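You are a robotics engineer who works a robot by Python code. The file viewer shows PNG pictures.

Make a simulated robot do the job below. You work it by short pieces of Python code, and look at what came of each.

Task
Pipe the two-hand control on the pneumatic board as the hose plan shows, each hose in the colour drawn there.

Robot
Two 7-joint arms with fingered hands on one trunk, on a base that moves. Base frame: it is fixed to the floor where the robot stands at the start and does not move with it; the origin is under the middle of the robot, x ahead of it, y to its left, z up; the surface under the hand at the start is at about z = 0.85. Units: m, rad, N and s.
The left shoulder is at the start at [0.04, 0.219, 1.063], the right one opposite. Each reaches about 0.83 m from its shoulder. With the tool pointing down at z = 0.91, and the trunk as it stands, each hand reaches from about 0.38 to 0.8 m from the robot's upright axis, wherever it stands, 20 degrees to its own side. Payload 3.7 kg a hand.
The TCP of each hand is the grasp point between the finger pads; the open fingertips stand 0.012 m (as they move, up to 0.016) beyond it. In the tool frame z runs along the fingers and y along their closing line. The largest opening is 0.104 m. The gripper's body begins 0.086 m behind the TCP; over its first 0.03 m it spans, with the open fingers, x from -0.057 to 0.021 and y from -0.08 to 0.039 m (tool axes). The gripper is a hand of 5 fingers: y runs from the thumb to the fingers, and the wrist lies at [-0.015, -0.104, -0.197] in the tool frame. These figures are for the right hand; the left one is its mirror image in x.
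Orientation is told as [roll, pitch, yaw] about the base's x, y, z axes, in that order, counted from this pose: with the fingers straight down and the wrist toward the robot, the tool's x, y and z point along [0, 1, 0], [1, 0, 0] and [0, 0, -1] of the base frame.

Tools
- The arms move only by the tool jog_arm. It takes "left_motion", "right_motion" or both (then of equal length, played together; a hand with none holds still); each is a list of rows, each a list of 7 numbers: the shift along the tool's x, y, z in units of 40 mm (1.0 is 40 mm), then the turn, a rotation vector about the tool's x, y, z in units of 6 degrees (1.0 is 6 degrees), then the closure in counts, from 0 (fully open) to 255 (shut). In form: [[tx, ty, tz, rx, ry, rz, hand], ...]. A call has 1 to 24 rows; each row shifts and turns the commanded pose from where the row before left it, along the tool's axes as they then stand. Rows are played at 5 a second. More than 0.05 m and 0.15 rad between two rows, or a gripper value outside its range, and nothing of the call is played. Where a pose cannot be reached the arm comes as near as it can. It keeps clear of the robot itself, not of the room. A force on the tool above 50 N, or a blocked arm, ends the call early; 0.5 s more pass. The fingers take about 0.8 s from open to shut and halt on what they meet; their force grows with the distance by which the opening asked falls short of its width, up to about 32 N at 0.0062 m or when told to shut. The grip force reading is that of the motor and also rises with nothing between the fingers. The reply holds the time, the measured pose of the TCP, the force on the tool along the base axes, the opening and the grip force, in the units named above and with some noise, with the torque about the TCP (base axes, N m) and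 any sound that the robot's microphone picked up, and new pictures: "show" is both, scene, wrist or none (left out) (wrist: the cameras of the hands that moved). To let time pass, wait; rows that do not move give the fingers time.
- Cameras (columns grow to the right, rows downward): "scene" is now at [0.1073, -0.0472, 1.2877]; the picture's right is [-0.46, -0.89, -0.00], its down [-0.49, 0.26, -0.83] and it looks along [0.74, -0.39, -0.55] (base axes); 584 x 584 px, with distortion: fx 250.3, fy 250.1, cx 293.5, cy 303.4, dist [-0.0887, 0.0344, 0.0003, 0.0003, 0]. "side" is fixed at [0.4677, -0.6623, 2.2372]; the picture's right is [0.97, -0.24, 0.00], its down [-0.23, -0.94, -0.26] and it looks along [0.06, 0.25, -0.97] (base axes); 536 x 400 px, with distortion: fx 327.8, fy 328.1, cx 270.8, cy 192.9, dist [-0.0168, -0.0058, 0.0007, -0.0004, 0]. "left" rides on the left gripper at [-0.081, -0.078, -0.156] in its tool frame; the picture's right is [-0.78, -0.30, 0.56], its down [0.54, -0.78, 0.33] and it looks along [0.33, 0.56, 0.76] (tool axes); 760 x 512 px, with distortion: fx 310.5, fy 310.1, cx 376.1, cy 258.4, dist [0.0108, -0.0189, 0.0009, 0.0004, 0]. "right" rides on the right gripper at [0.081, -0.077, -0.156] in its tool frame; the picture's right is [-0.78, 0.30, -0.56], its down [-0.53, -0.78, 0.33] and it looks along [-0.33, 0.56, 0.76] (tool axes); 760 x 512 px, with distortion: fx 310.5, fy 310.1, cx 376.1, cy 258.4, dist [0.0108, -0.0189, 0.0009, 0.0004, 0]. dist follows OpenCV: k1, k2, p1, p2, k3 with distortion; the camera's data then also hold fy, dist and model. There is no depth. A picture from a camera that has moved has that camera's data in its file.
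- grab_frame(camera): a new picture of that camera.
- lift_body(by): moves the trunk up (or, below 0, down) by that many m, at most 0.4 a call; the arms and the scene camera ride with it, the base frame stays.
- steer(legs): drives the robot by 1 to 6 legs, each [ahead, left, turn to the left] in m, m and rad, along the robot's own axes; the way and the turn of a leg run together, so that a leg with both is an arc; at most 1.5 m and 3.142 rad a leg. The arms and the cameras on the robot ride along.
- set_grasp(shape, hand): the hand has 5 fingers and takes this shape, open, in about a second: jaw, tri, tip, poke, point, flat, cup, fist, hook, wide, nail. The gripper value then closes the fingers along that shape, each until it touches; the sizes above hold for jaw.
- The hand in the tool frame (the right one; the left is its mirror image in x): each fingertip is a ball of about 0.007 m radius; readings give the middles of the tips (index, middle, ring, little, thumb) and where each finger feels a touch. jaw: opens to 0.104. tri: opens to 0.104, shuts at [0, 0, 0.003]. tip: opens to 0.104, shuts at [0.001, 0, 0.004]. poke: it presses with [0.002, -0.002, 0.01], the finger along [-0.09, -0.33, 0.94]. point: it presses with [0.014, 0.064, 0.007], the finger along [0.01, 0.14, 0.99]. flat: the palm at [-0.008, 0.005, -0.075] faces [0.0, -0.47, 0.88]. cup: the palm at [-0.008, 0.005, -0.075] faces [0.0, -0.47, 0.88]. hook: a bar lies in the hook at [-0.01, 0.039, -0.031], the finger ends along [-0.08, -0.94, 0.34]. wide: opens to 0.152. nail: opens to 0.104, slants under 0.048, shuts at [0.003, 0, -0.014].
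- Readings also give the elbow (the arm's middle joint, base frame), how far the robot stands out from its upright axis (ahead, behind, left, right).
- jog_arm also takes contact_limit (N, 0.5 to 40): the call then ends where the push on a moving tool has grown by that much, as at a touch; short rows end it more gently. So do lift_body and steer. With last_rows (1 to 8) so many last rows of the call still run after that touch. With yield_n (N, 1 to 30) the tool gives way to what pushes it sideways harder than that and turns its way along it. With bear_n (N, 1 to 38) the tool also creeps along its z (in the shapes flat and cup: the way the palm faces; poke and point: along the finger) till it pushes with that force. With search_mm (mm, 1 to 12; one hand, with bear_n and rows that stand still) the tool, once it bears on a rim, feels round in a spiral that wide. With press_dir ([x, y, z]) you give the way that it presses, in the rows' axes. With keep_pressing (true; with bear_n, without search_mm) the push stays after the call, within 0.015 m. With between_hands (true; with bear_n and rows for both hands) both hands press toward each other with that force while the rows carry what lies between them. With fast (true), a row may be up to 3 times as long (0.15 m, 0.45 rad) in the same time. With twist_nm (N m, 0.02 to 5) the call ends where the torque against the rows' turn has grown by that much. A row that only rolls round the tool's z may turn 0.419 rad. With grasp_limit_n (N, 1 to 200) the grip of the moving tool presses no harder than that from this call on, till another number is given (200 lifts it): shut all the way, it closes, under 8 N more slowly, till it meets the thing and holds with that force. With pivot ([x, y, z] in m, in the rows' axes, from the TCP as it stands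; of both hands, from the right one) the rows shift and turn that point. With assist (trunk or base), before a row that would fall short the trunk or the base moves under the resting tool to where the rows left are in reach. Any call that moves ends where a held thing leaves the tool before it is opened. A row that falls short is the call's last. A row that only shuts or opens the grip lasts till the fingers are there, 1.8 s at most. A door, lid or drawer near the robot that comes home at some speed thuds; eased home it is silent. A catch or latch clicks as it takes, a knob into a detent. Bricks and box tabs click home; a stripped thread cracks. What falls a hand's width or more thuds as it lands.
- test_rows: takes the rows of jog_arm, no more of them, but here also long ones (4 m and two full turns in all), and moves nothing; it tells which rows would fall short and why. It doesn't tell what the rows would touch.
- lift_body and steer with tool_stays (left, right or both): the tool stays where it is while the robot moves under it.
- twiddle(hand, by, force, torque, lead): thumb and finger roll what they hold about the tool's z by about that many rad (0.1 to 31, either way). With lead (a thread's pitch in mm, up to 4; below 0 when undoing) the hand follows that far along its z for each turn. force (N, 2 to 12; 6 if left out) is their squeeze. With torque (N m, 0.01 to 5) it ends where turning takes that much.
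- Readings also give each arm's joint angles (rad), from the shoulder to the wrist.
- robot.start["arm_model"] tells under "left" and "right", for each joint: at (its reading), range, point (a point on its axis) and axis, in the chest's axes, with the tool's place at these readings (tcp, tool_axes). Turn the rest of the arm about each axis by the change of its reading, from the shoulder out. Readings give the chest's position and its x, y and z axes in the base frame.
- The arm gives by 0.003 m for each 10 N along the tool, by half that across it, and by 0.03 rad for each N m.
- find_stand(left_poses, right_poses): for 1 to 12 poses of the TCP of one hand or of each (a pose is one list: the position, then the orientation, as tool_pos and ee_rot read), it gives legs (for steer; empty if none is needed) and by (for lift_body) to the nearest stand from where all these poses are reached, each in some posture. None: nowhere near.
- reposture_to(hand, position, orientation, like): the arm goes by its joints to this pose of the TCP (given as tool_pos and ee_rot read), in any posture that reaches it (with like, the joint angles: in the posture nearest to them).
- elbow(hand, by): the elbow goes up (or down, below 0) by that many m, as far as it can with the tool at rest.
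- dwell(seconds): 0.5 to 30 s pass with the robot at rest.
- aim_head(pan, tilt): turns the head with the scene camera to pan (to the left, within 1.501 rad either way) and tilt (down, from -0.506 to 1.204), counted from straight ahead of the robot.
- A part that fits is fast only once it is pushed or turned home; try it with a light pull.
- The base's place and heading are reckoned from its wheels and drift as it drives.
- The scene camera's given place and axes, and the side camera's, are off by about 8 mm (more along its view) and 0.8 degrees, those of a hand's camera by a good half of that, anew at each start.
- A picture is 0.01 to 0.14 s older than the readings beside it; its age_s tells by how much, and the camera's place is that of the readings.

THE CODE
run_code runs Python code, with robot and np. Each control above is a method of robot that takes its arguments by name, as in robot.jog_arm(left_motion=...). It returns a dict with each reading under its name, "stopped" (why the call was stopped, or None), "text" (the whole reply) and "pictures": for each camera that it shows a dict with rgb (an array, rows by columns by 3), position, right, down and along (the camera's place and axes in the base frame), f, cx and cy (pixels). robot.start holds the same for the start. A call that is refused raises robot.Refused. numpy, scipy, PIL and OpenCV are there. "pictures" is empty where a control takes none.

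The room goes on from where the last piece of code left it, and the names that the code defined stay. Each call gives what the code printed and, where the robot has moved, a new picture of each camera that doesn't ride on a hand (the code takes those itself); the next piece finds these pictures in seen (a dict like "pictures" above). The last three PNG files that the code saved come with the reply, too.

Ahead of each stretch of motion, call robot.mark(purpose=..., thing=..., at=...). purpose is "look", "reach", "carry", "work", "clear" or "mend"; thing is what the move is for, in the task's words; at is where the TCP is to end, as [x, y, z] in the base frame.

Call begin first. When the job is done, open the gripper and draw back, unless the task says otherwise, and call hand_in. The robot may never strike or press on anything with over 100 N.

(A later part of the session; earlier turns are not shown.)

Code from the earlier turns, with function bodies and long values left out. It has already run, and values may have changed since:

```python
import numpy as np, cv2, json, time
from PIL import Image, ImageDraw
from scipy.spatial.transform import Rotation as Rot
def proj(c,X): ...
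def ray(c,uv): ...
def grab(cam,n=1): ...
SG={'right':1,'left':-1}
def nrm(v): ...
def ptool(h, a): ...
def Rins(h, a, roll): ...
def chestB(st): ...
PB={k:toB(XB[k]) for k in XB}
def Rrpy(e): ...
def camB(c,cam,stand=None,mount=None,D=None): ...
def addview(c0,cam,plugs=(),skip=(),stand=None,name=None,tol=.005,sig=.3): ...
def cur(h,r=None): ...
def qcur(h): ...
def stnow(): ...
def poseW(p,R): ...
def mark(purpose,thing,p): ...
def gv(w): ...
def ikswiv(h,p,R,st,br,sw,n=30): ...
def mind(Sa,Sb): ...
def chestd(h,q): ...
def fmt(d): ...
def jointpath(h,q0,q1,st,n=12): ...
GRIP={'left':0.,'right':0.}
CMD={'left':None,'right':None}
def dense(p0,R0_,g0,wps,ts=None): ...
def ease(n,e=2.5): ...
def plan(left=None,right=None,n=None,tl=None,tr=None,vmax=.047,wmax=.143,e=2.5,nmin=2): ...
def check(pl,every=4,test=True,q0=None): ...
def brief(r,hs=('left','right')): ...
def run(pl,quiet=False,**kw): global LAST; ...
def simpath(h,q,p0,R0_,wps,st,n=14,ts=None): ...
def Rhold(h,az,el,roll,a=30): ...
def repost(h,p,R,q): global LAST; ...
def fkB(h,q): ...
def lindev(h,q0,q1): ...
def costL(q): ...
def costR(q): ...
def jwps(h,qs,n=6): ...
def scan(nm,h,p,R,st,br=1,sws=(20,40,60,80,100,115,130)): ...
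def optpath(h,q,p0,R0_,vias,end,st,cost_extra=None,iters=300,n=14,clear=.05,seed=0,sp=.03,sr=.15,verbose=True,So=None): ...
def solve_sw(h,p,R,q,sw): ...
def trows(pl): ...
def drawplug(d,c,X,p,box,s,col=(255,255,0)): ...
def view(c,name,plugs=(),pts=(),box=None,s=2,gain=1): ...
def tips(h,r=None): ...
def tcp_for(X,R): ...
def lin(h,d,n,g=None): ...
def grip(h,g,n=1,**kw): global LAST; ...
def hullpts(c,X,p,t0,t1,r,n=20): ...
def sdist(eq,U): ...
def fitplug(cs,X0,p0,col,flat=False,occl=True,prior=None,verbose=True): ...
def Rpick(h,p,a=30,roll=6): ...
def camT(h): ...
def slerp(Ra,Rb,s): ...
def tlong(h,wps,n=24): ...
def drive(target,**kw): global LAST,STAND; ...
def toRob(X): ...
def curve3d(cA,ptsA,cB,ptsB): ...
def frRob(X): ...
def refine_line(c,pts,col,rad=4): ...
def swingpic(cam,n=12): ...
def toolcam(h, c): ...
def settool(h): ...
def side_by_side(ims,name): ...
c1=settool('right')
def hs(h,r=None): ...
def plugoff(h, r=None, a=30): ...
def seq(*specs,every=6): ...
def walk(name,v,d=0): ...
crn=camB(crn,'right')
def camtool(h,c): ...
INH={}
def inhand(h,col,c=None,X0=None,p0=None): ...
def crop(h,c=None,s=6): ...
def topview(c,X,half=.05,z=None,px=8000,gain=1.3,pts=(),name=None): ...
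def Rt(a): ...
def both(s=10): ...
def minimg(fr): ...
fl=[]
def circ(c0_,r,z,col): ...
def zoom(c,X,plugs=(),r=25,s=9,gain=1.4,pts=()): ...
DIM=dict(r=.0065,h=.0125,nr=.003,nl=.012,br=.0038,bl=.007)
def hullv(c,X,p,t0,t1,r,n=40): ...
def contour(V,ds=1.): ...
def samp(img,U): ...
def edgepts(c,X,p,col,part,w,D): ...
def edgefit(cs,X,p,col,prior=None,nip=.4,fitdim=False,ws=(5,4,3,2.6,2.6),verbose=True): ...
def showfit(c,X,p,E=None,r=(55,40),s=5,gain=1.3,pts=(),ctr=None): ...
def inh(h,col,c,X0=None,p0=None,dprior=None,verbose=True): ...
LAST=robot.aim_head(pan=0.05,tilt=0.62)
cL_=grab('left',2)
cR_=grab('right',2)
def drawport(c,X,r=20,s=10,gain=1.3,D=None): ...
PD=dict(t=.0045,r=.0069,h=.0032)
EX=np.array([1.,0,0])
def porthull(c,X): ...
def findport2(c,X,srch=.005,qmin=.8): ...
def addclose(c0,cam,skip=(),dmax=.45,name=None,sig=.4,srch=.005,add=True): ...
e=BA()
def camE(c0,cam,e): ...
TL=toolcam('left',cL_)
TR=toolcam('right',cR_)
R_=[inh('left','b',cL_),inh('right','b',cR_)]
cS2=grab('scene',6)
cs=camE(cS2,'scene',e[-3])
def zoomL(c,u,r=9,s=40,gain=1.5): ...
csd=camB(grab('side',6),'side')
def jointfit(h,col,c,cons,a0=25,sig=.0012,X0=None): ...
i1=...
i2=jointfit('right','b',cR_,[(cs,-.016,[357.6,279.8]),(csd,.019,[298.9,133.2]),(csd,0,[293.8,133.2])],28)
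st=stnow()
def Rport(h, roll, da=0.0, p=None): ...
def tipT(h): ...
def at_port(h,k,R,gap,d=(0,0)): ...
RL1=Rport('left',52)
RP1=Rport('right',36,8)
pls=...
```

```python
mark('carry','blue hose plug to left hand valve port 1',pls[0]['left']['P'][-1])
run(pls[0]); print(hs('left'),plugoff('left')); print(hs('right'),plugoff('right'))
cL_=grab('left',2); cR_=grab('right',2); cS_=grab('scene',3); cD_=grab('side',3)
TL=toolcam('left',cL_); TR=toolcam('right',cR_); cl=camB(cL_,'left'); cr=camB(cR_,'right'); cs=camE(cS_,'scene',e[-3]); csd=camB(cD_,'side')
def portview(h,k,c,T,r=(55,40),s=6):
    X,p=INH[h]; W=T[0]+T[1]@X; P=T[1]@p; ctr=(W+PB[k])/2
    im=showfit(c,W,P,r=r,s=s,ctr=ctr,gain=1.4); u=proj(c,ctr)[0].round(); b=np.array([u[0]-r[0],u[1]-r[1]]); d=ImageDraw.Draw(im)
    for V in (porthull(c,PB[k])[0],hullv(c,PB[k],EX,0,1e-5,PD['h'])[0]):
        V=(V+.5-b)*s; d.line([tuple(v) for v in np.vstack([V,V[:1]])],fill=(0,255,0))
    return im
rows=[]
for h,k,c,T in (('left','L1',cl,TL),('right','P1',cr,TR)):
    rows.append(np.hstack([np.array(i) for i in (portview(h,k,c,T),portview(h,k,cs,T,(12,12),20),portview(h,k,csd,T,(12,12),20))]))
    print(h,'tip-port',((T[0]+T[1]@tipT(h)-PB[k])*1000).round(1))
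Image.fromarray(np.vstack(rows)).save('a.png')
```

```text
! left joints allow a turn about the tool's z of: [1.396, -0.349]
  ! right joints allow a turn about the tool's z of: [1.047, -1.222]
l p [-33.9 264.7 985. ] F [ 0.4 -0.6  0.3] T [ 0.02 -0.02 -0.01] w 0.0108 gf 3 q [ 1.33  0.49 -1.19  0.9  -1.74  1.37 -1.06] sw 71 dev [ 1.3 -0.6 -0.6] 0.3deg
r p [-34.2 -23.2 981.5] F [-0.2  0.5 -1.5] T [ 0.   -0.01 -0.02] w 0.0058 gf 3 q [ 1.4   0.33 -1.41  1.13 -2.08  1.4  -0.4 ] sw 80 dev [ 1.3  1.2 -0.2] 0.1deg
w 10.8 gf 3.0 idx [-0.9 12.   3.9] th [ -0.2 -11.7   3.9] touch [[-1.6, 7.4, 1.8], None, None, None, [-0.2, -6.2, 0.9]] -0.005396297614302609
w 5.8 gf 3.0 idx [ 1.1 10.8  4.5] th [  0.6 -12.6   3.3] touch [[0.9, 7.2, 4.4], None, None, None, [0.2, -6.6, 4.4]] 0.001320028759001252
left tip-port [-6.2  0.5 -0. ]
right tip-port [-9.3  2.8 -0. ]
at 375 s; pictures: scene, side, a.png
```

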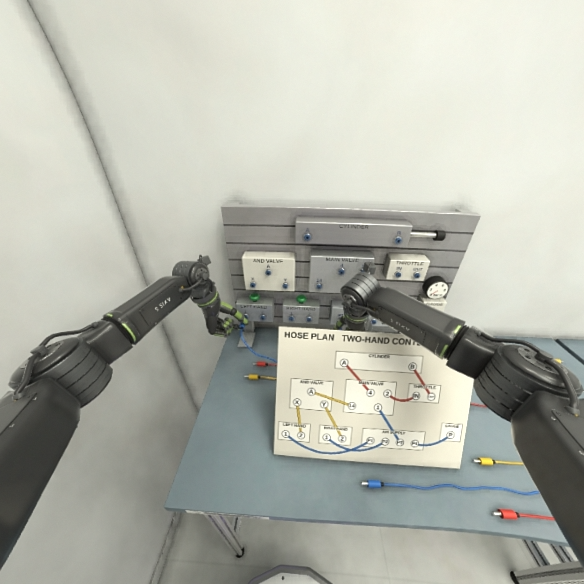

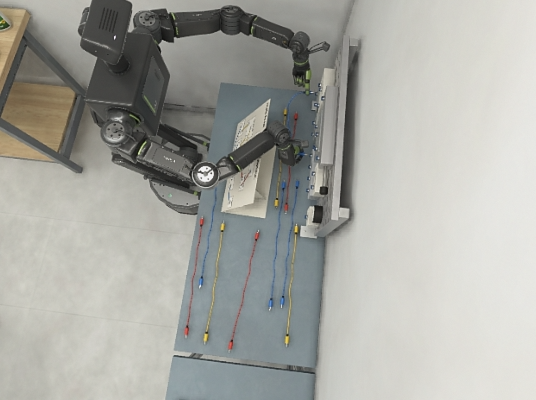

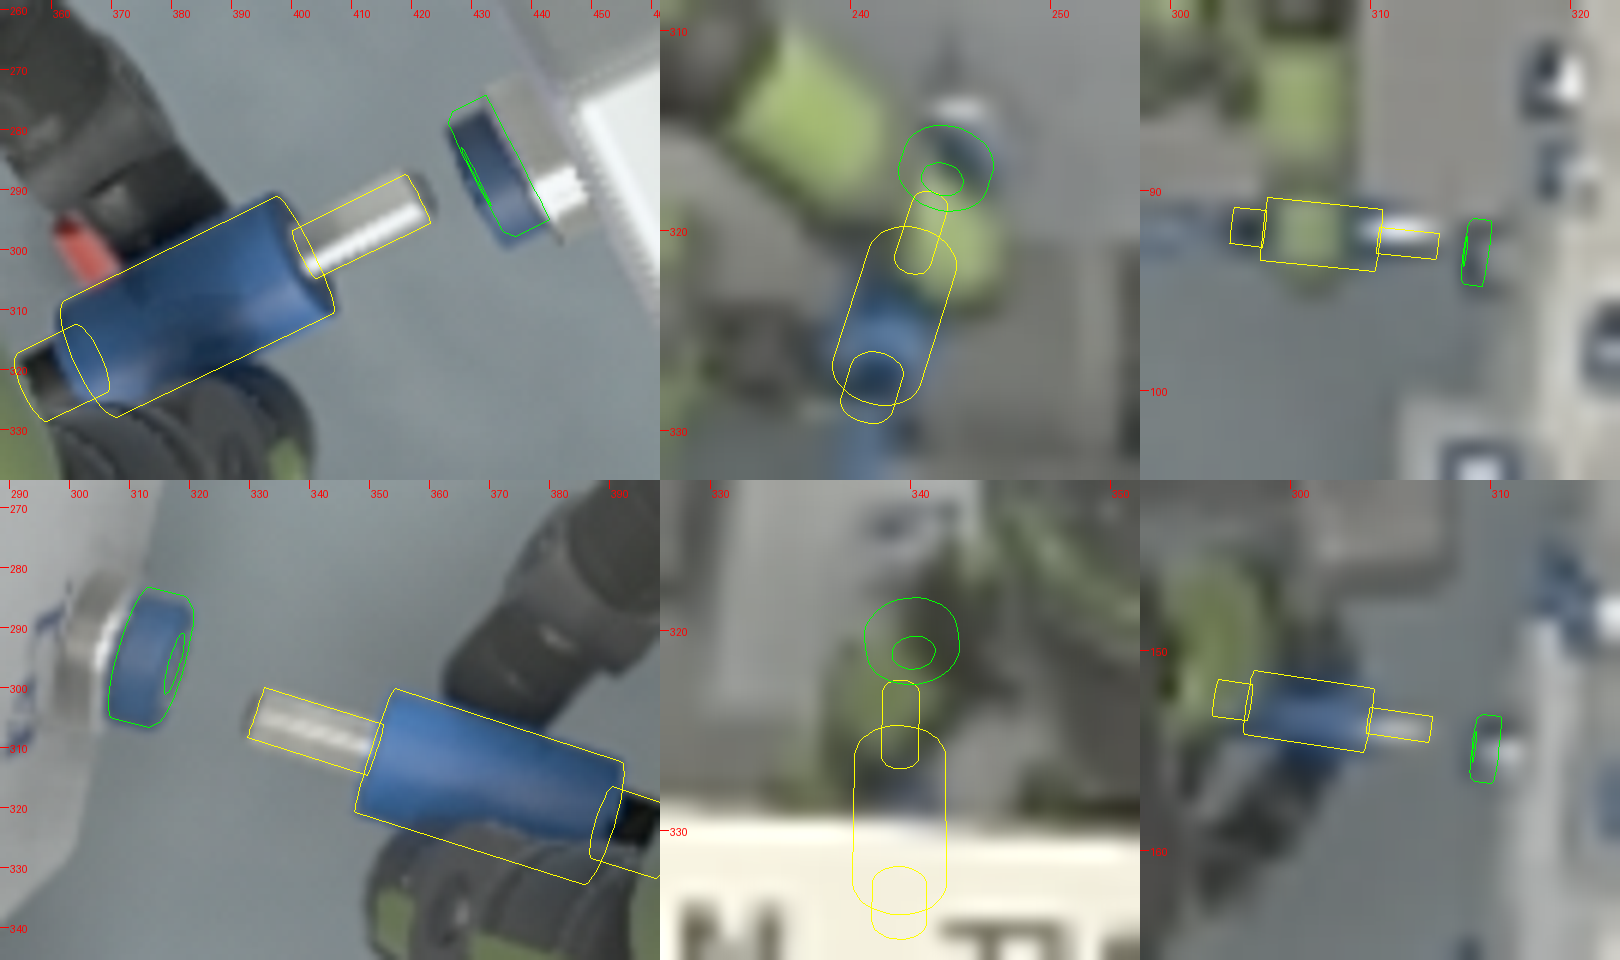

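```python
uvp=findport2(cl,PB['L1']); print(uvp,proj(cl,PB['L1']))
rayL=nrm(PB['L1']-cl['position']); Pm=cl['position']+ray(cl,uvp)*np.linalg.norm(PB['L1']-cl['position']); print((Pm-PB['L1'])*1000)
tip=TL[0]+TL[1]@tipT('left')-rayL*.0025; d=Pm-tip; print(d*1000)
CMD['left']=TL
def insrows(h,d,depth,step=.0015,pre=.003):
    p,R=CMD[h]; P=[p,p+[max(0,d[0]-pre)*.5,d[1]*.7,d[2]*.7],p+[max(0,d[0]-pre),d[1],d[2]]]; n=int(np.ceil((d[0]+depth-(P[-1][0]-p[0]))/step))
    e_=p+d+[depth,0,0]; P+=list(np.linspace(P[-1],e_,n+1)[1:]); P=np.array(P); rows=np.zeros((len(P)-1,7)); rows[:,:3]=np.diff(P,axis=0)@R/.04; rows[:,6]=GRIP[h]
    return {h:dict(P=P,R=np.array([R]*len(P)),rows=rows)}
pl=insrows('left',d,.008)
mark('work','blue hose plug into left hand valve port 1',pl['left']['P'][-1])
run(pl,contact_limit=2); print(hs('left'))
cL_=grab('left',2); TL=toolcam('left',cL_); cl=camB(cL_,'left'); csd=camB(grab('side',3),'side'); cs=camE(grab('scene',2),'scene',e[-3])
print('tip-port',((TL[0]+TL[1]@tipT('left')-PB['L1'])*1000).round(1))
side_by_side([portview('left','L1',cl,TL),portview('left','L1',cs,TL,(12,12),20),portview('left','L1',csd,TL,(12,12),20)],'a.png')
```

```text
[430.651 290.461] [[430.912 287.961]]
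[-0.811 -1.109  0.611]
[ 5.293 -2.806 -1.569]
STOPPED stopped in row 9 (left hand): the force on the tool changed by as much as was asked; the commanded pose now lies on the row's line, as far along as the tool got
  ! left joints allow a turn about the tool's z of: [1.396, -0.175]
  ! stopped in row 9 (left hand): the force on the tool changed by as much as was asked; the commanded pose now lies on the row's line, as far along as the tool got
l p [-25.7 260.5 983.7] F [-0.4  0.5 -0.3] T [-0.03  0.02 -0.02] w 0.0112 gf 3 q [ 1.34  0.45 -1.19  0.82 -1.74  1.36 -1.11] sw 71 dev [-5.6 -2.3 -0.2] 0.7deg
w 11.2 gf 2.8 idx [-0.2 10.4  3.3] th [ -0.2 -12.    3. ] touch [[-1.6, 6.3, 2.1], None, None, None, [-1.2, -6.4, 1.2]]
tip-port [ 1.4 -4.  -4. ]
at 377 s; pictures: scene, side, a.png
```

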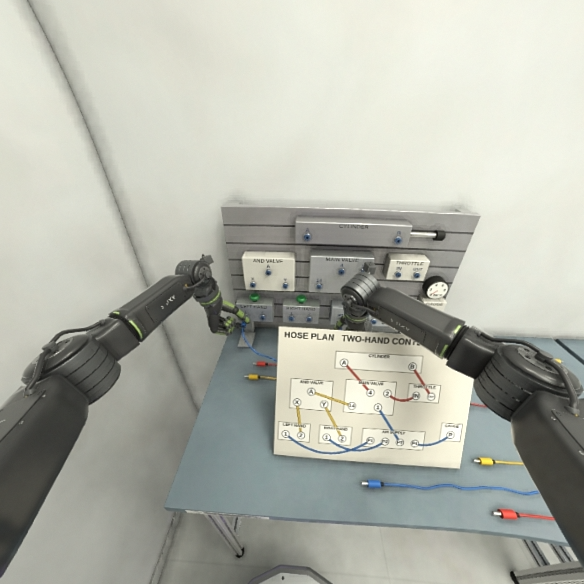

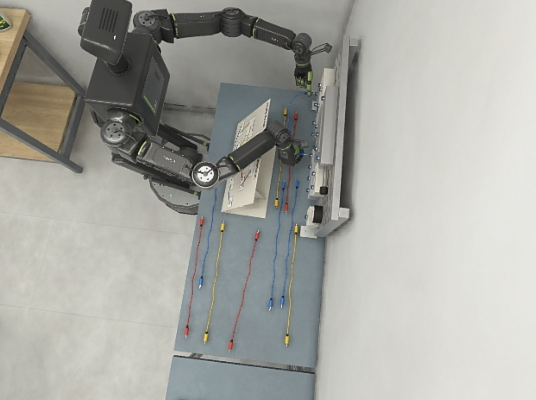

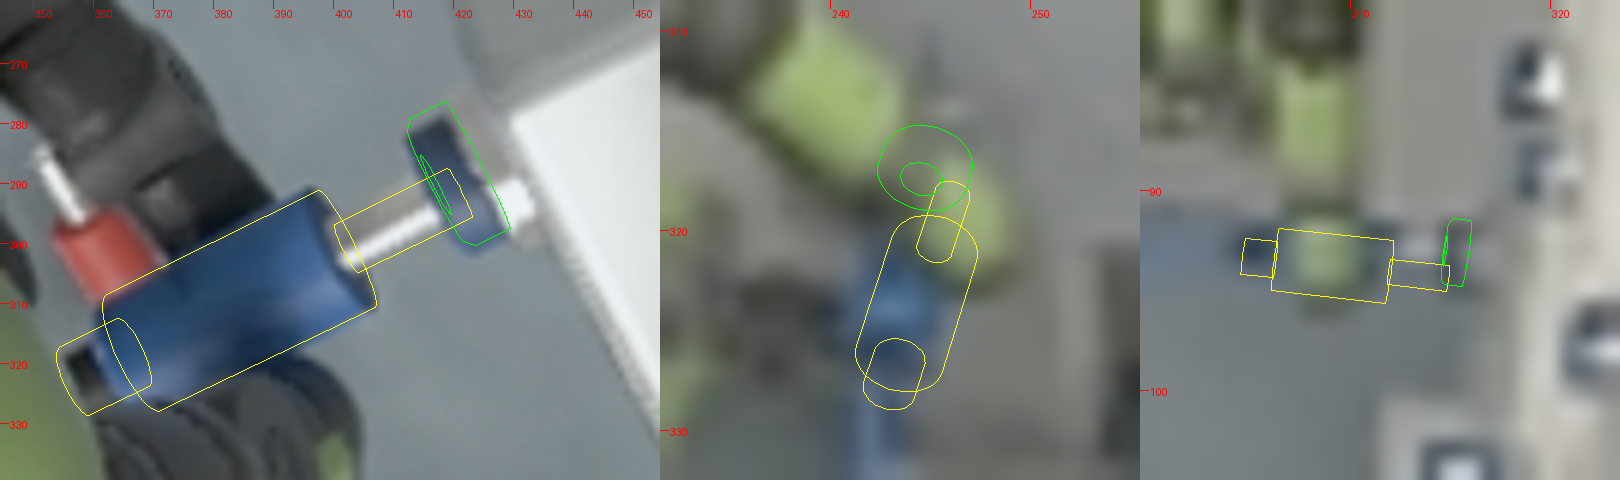

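```python
CMD['left']=TL
pl=lin('left',[.012,0,0],10)
run(pl,contact_limit=6,grasp_limit_n=7); print(hs('left'))
def lookport(h,k):
    global cs,csd
    c0=grab(h,2); T=toolcam(h,c0); c=camB(c0,h); csd=camB(grab('side',2),'side'); cs=camB(grab('scene',2),'scene'); CMD[h]=T
    print('tip-port',((T[0]+T[1]@tipT(h)-PB[k])*1000).round(1))
    return np.hstack([np.array(i) for i in [portview(h,k,c,T),portview(h,k,cs,T,(12,12),20),portview(h,k,csd,T,(12,12),20)]])
Image.fromarray(lookport('left','L1')).save('a.png')
```

```text
! left joints allow a turn about the tool's z of: [1.396, -0.175]
l p [-13.7 259.5 982.6] F [-4.5 -2.8 -1.2] T [ 0.02  0.01 -0.02] w 0.0085 gf 7 q [ 1.37  0.38 -1.19  0.68 -1.73  1.36 -1.18] sw 70 dev [ 0.1 -1.8  1.1] 0.4deg
w 8.5 gf 6.9 idx [-1.1  9.7  2.9] th [-0.9 -9.5  3.7] touch [[-2.0, 7.5, -1.1], None, None, None, [-1.7, -5.2, -2.2]]
tip-port [13.8 -5.4 -2. ]
at 379 s; pictures: scene, side, a.png
```

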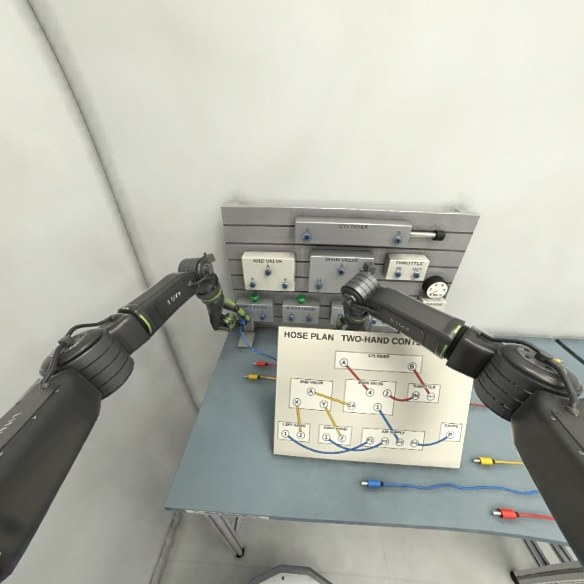

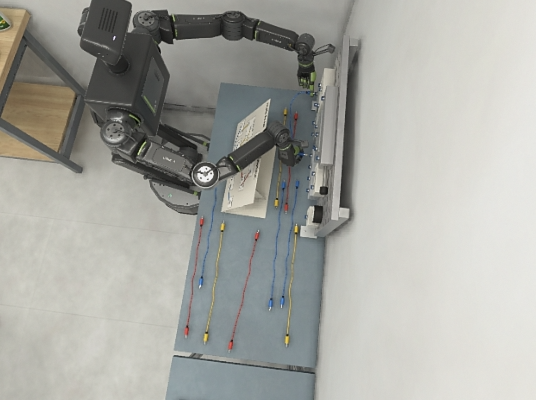

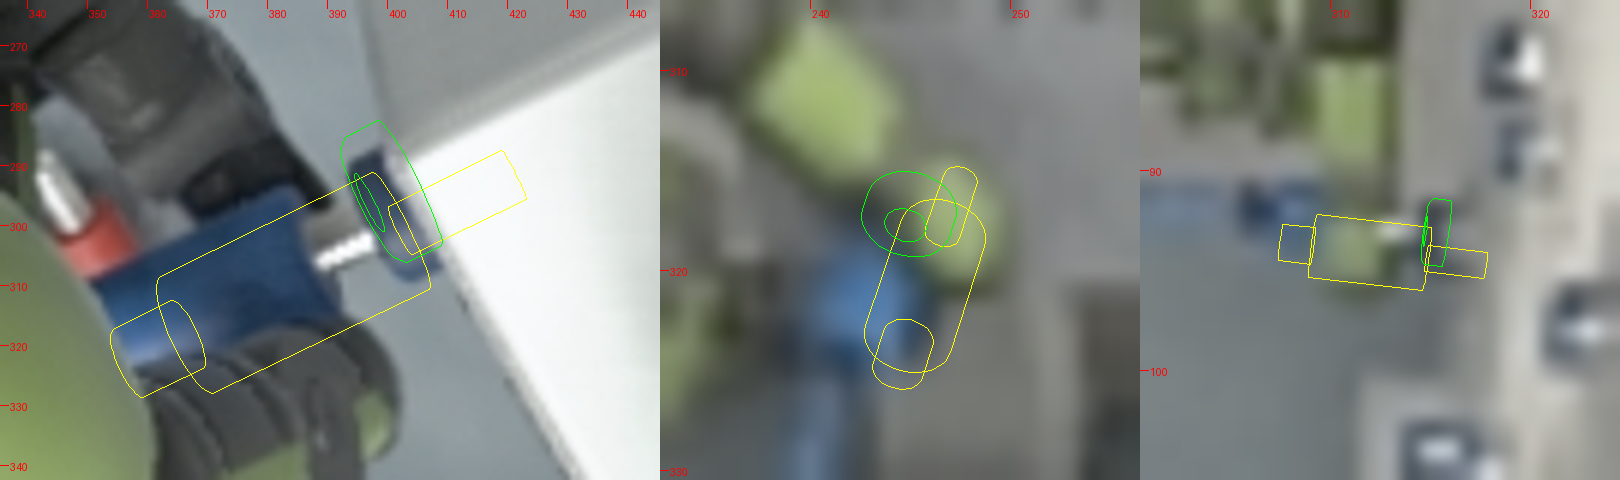

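```python
ctl=camtool('left',fl[-1]); ctr_=camtool('right',cR_)
ims=[]
for ct,f,rr in ((ctl,np.array([[-.5,17.2,3.8],[.6,-18.3,3.2]])/1000,0),(camtool('right',crn) if False else camtool('right',c1),np.array([[.1,19.3,4.4],[.3,-19.9,2.9]])/1000,1)):
    box=np.array([330,265,430,365]); im=view(ct,None,box=box,s=7,gain=1.8); d=ImageDraw.Draw(im)
    for P in f:
        u=(proj(ct,P)[0]+.5-box[:2])*7; r=.007*ct['f']/np.linalg.norm(P-ct['position'])*7; d.ellipse([u[0]-r,u[1]-r,u[0]+r,u[1]+r],outline=(255,255,0))
    ims.append(im)
side_by_side(ims,'a.png')
T=CMD['left']; print('tips mid - port',((T[0]+T[1]@np.array(LAST['left_fingertips'])[[0,4]].mean(0)-PB['L1'])*1000).round(1))
print(ctl['position'],ctr_['position'])
```

```text
tips mid - port [-12.5  -5.4   1.3]
[-0.08  -0.076 -0.153] [ 0.082 -0.077 -0.156]
at 379 s; pictures: a.png
```

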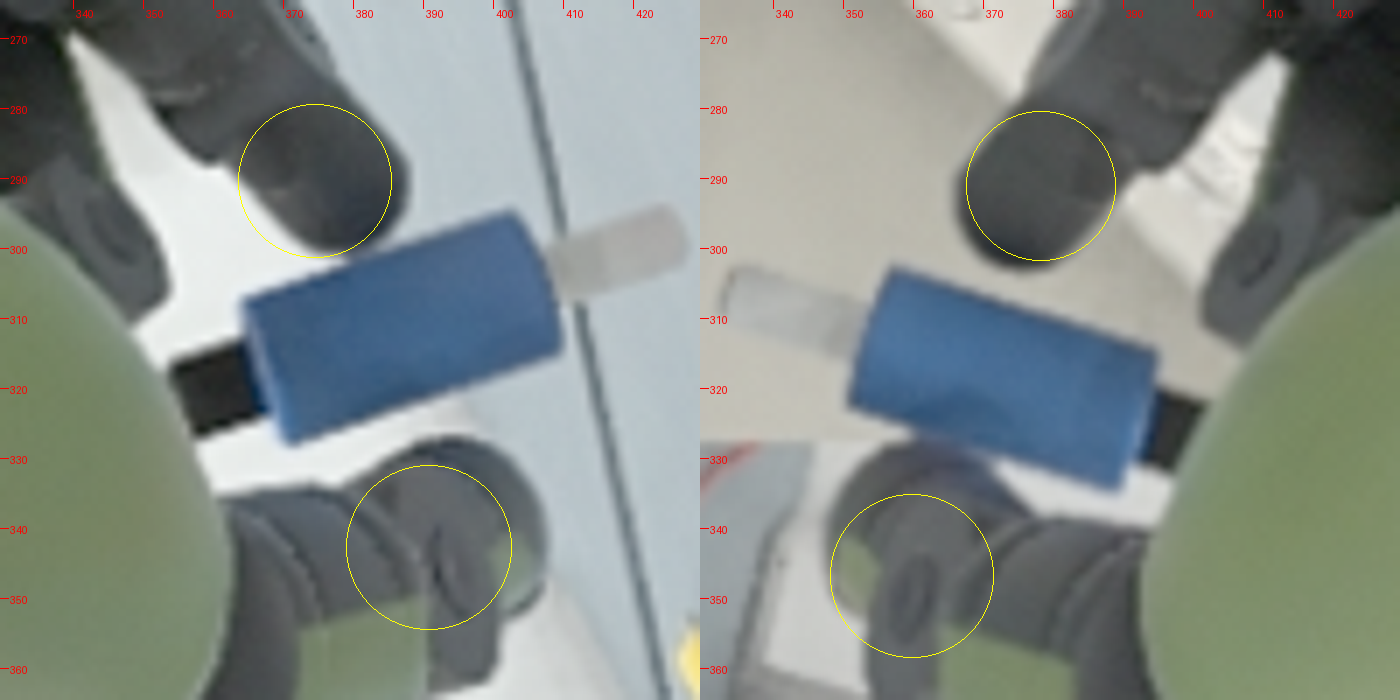

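```python
pl=lin('left',[-.004,.0045,-.001],4); pl['left']['rows'][:,6]=[gv(.016),gv(.018),gv(.018),gv(.018)]
run(pl); print(hs('left'))
Image.fromarray(lookport('left','L1')).save('a.png')
```

```text
! left joints allow a turn about the tool's z of: [1.396, -0.175]
l p [-17.7 266.4 981.9] F [ 0.1 -1.8 -0.1] T [-0.01 -0.01 -0.01] w 0.0173 gf 0 q [ 1.36  0.42 -1.19  0.73 -1.73  1.36 -1.17] sw 70 dev [-0.3  1.9 -0.7] 0.3deg
w 17.3 gf 0.1 idx [-0.4 14.2  3.1] th [  1.  -16.2   3.2] touch [None, None, None, None, [-1.4, -9.8, 0.5]]
tip-port [10.6  1.8 -4.5]
at 381 s; pictures: scene, side, a.png
```

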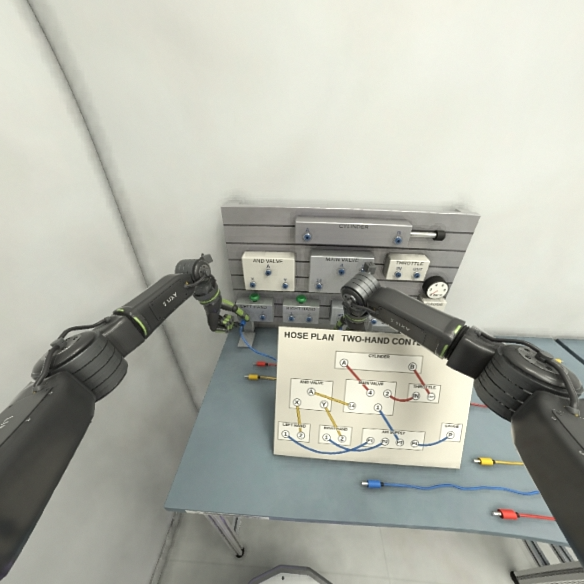

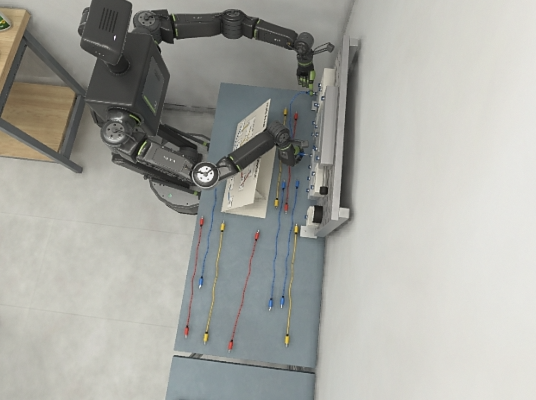

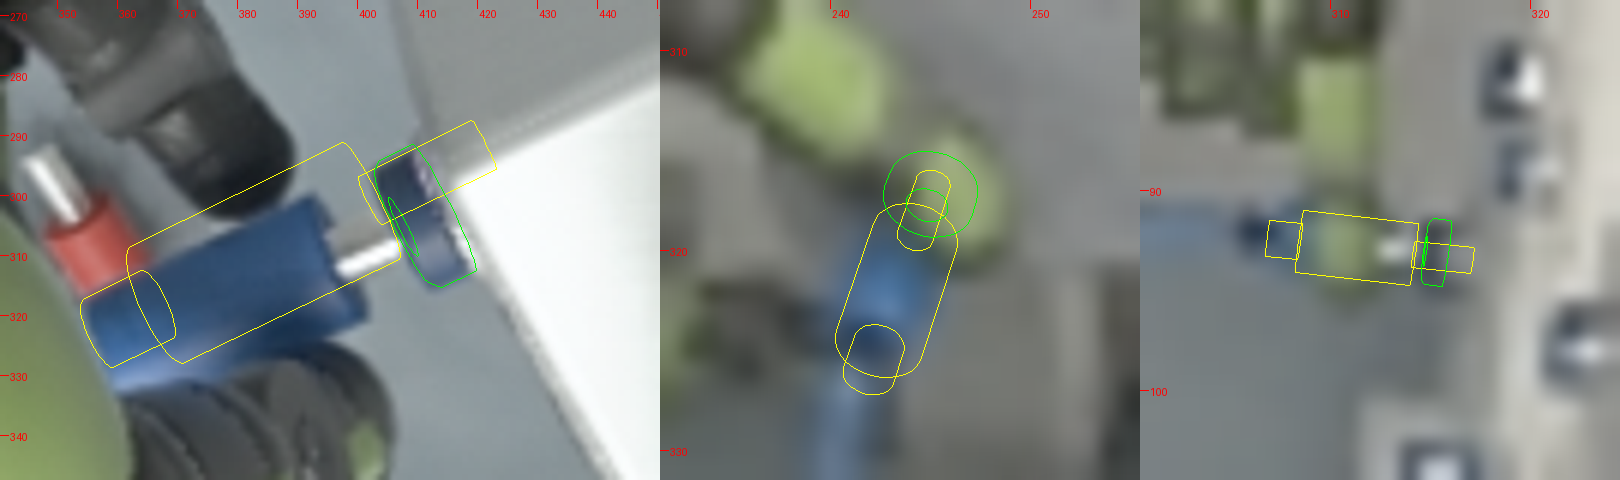

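```python
def tipsmid(h,T=None):
    T=T or CMD[h]; return T[0]+T[1]@(np.array(LAST[h+'_fingertips'])[[0,4]].mean(0)+TOFF[h])
TOFF={'left':np.array([-.002,.0005,.0005]),'right':np.array([.0003,.001,.0003])}
print((tipsmid('left')-PB['L1'])*1000)
tgt=PB['L1']+[-.039,-.0005,0]; d=tgt-tipsmid('left'); print(d*1000)
p,R=CMD['left']; pl=plan(left=[(p+[d[0]*.15,d[1],d[2]],R,gv(.02)),(p+d,R,gv(.02))],n=5); run(pl); print(hs('left'))
INH['left']=None
def portview(h,k,c,T,r=(55,40),s=6,out=None):
    if out is None and INH.get(h) is not None: X,p=INH[h]; W=T[0]+T[1]@X; P=T[1]@p
    else: P=EX; W=PB[k]-EX*(DIM['h']+(out or 0))
    ctr=(W+PB[k])/2; f=np.array(LAST[h+'_fingertips'])[[0,4]]+TOFF[h]
    im=showfit(c,W,P,r=r,s=s,ctr=ctr,gain=1.4,pts=T[0]+f@T[1].T); u=proj(c,ctr)[0].round(); b=np.array([u[0]-r[0],u[1]-r[1]]); d=ImageDraw.Draw(im)
    for V in (porthull(c,PB[k])[0],hullv(c,PB[k],EX,0,1e-5,PD['h'])[0]):
        V=(V+.5-b)*s; d.line([tuple(v) for v in np.vstack([V,V[:1]])],fill=(0,255,0))
    return im
def lookport(h,k,out=None):
    global cs,csd
    c0=grab(h,2); T=toolcam(h,c0); c=camB(c0,h); csd=camB(grab('side',2),'side'); cs=camB(grab('scene',2),'scene'); CMD[h]=T; LC[h]=c0
    print('tips-port',((tipsmid(h)-PB[k])*1000).round(1), '' if out is not None or INH.get(h) is None else 'nipple-port %s'%((T[0]+T[1]@tipT(h)-PB[k])*1000).round(1))
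    return np.hstack([np.array(i) for i in [portview(h,k,c,T,out=out),portview(h,k,cs,T,(12,12),20,out),portview(h,k,csd,T,(12,12),20,out)]])
LC={}
Image.fromarray(lookport('left','L1',.007)).save('a.png')
```

```text
[-14.924   1.303  -0.905]
[-24.076  -1.803   0.905]
  ! left joints allow a turn about the tool's z of: [1.396, -0.349]
l p [-41.8 263.5 985.3] F [ 0.6 -0.3 -0.2] T [ 0.    0.   -0.01] w 0.0214 gf 0 q [ 1.32  0.52 -1.19  0.96 -1.74  1.37 -1.04] sw 72 dev [-1.2 -1.9  3.4] 0.2deg
w 21.4 gf 0.1 idx [ 0.2 17.7  2.8] th [ -0.4 -17.8   3. ] touch None
tips-port [-39.1  -0.5   1.7]
at 382 s; pictures: scene, side, a.png
```

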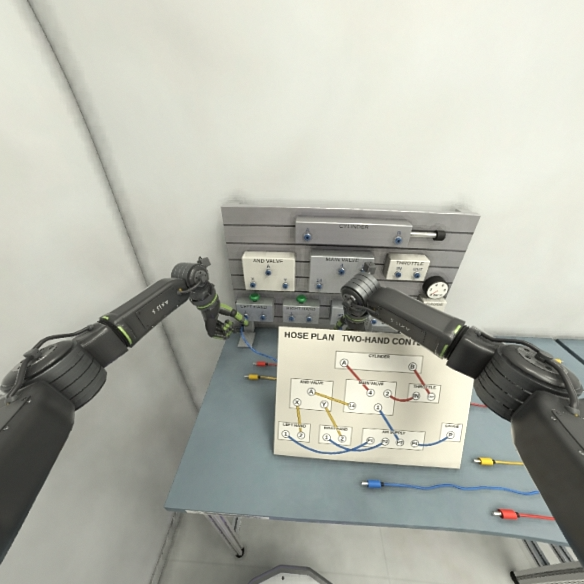

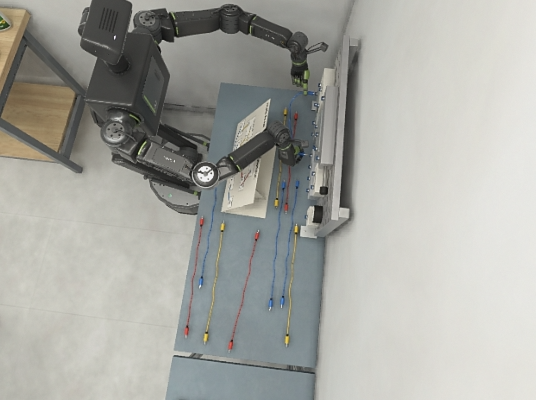

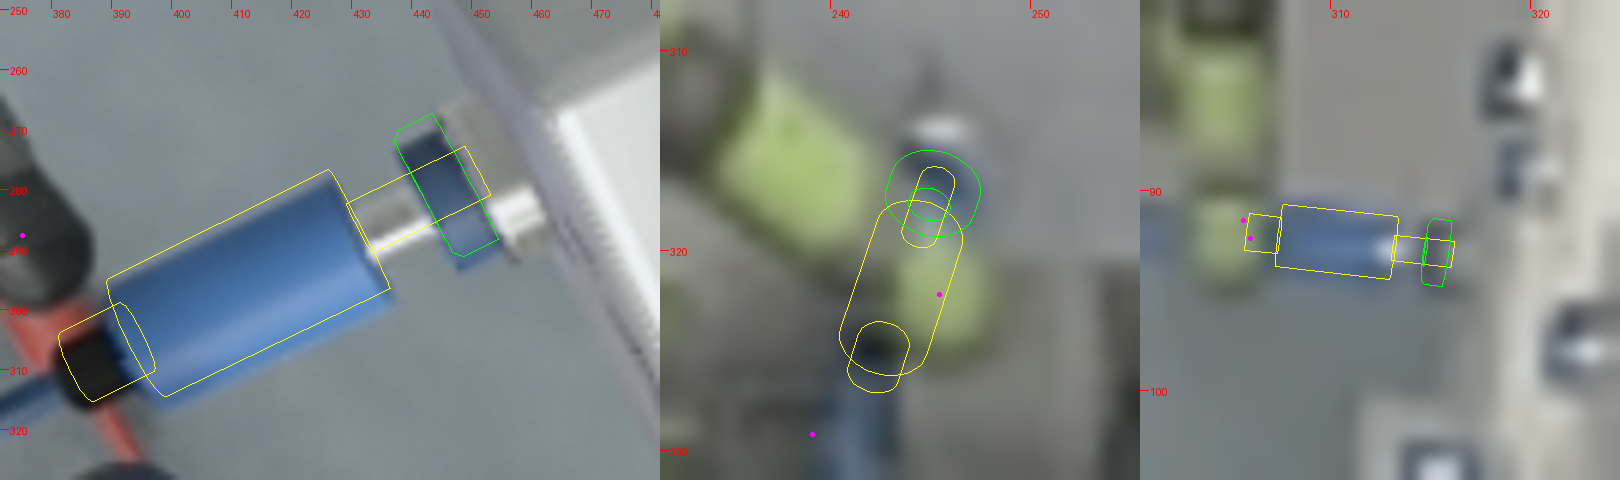

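```python
pl=lin('left',[0,-.0008,-.001],1); run(pl,quiet=True)
grip('left',255,1,grasp_limit_n=6); print(hs('left'))
IM=[lookport('left','L1',.007)]
pl=lin('left',[.014,0,0],12)
run(pl,contact_limit=14); print(hs('left'))
IM.append(lookport('left','L1',.0))
Image.fromarray(np.vstack(IM)).save('a.png')
```

```text
! left joints allow a turn about the tool's z of: [1.396, -0.349]
l p [-41.9 263.9 982.2] F [-0.3 -0.   0.1] T [-0.02  0.02  0.  ] w 0.0015 gf 6 q [ 1.32  0.52 -1.19  0.95 -1.74  1.37 -1.04] sw 72 dev [-0.9  0.2 -1. ] 0.3deg
   tips [-0.0014, 0.0063, 0.0038] [0.0003, -0.0074, 0.0032] touch [[-0.0025, 0.0028, -0.0008], None, None, None, [-0.0009, -0.0032, -0.0005]]
w 1.5 gf 5.7 idx [-1.4  6.3  3.8] th [ 0.3 -7.4  3.2] touch [[-2.5, 2.8, -0.8], None, None, None, [-0.9, -3.2, -0.5]]
tips-port [-38.2  -1.5   0.7] 
STOPPED stopped in row 10 (left hand): the force on the tool changed by as much as was asked; the commanded pose now lies on the row's line, as far along as the tool got
  ! left joints allow a turn about the tool's z of: [1.396, -0.349]
  ! stopped in row 10 (left hand): the force on the tool changed by as much as was asked; the commanded pose now lies on the row's line, as far along as the tool got
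l p [-38.6 263.  981. ] F [-6.4 -1.4  0.3] T [0.02 0.06 0.03] w 0.0006 gf 6 q [ 1.32  0.49 -1.2   0.9  -1.73  1.37 -1.08] sw 71 dev [-11.8  -1.3  -2.1] 0.6deg
w 0.6 gf 6.0 idx [-1.4  6.3  3.8] th [ 1.7 -7.7  3.2] touch [[-4.7, 4.5, 2.8], None, None, None, [0.7, -3.1, -0.7]]
tips-port [-35.3  -3.1  -3.1]
at 386 s; pictures: scene, side, a.png
```

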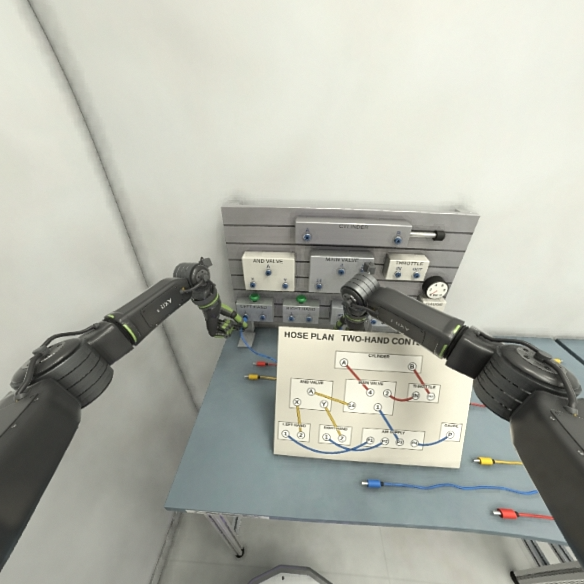

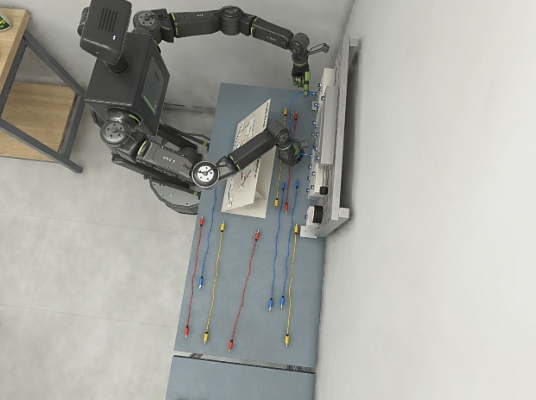

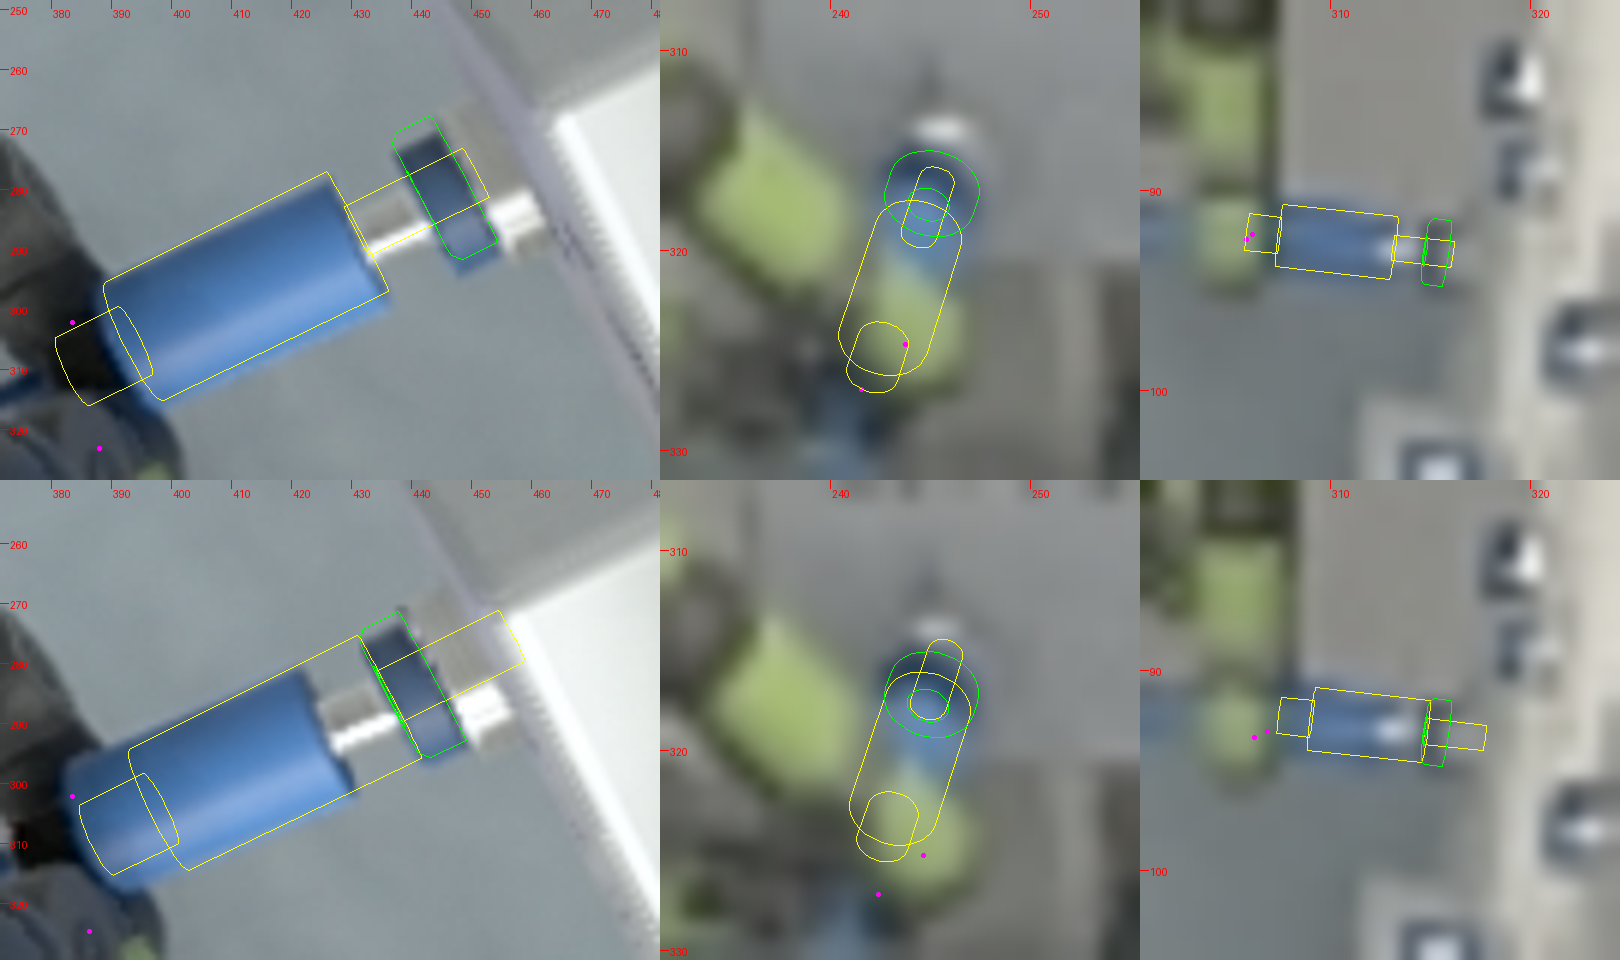

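```python
pl=lin('left',[.02,.001,.001],14)
run(pl,contact_limit=20,grasp_limit_n=10); print(hs('left'))
Image.fromarray(lookport('left','L1',.0)).save('a.png')
```

```text
! left joints allow a turn about the tool's z of: [1.396, -0.175]
l p [-25.4 262.9 978.8] F [-19.7  -3.4  -0.3] T [-0.03 -0.    0.13] w 0.0001 gf 10 q [ 1.35  0.41 -1.2   0.73 -1.73  1.37 -1.15] sw 71 dev [-8.3 -1.  -1.4] 0.4deg
w 0.1 gf 10.2 idx [-1.4  6.3  3.8] th [12.1 -6.5  0.9] touch [[-2.3, 5.3, -3.0], None, None, None, [9.0, -3.3, -6.1]]
tips-port [-27.3  -1.9  -3.6]
at 389 s; pictures: scene, side, a.png
```

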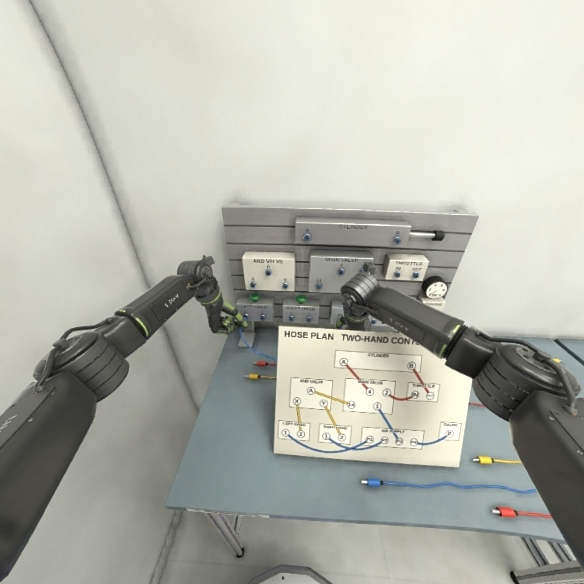

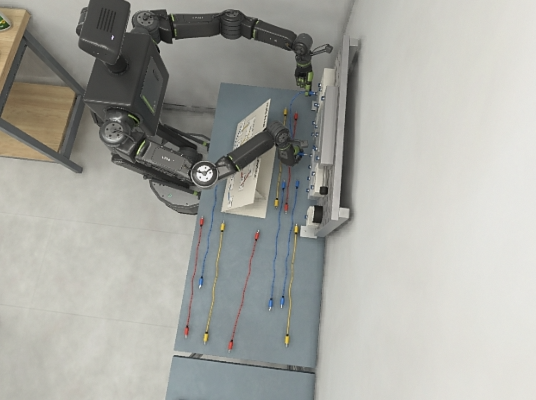

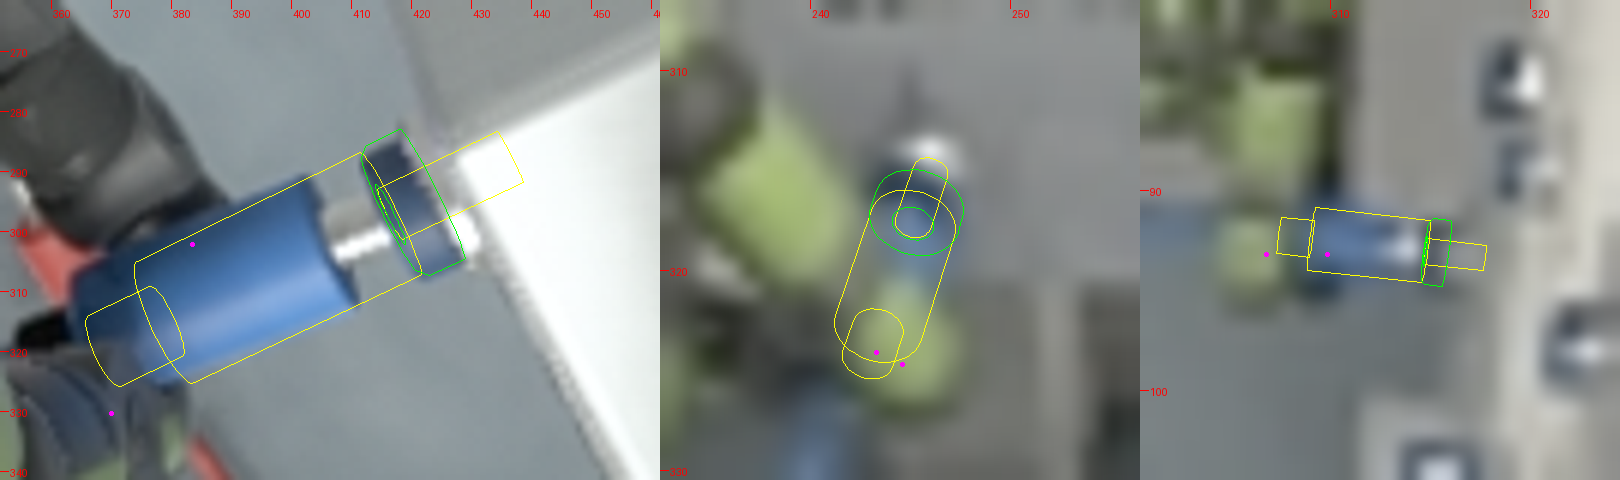

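```python
p,R=CMD['left']
pl=plan(left=[(p+[-.014,.002,.003],R,255),(p+[-.016,.004,.006],R,gv(.022))],tl=[.6,1],n=5); run(pl); print(hs('left'))
Image.fromarray(lookport('left','L1',.007)).save('a.png')
c=camB(LC['left'],'left'); T=CMD['left']
X,p,E=edgefit([c],PB['L1']-EX*.0194+[0,-.001,.0005],EX,'b',nip=0,prior=lambda X,p:(p-EX)*20); print('plug-port',((X-PB['L1'])*1000).round(1))
uv=findport2(c,PB['L1']); print(uv,proj(c,PB['L1']))
for k in ('L2','R1','R2','AX','AY','AA'):
    uv=findport2(c,PB[k]); print(k,uv,proj(c,PB[k]))
showfit(c,X,p,E[0],s=8).save('b.png'); view(c,'c.png',s=1.5)
```

```text
! left joints allow a turn about the tool's z of: [1.396, -0.349]
l p [-31.7 267.4 989.1] F [ 0.1 -0.5  0. ] T [-0.02 -0.01 -0.03] w 0.0226 gf 0 q [ 1.34  0.49 -1.19  0.88 -1.73  1.38 -1.08] sw 71 dev [ 8.1 -0.3  3.8] 0.7deg
w 22.6 gf 0.0 idx [-0.2 19.4  4.2] th [ -1.3 -19.3   3.3] touch None
tips-port [-28.1   3.2   6.4] 
edge [-17.4 265.5 986.5] [ 1.    -0.022  0.003] n [(87, 0)] rms 0.10 
plug-port [-18.3   2.4   6.2]
[428.372 293.107] [[428.127 290.852]]
L2 [462.542 355.553] [[462.525 354.355]]
R1 [508.591 439.5  ] [[508.43  438.209]]
R2 [531.187 481.43 ] [[531.242 480.182]]
AX None [[540.715 543.749]]
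AY None [[597.659 640.366]]
AA None [[565.504 618.176]]
at 391 s; pictures: scene, side, a.png, b.png, c.png
```

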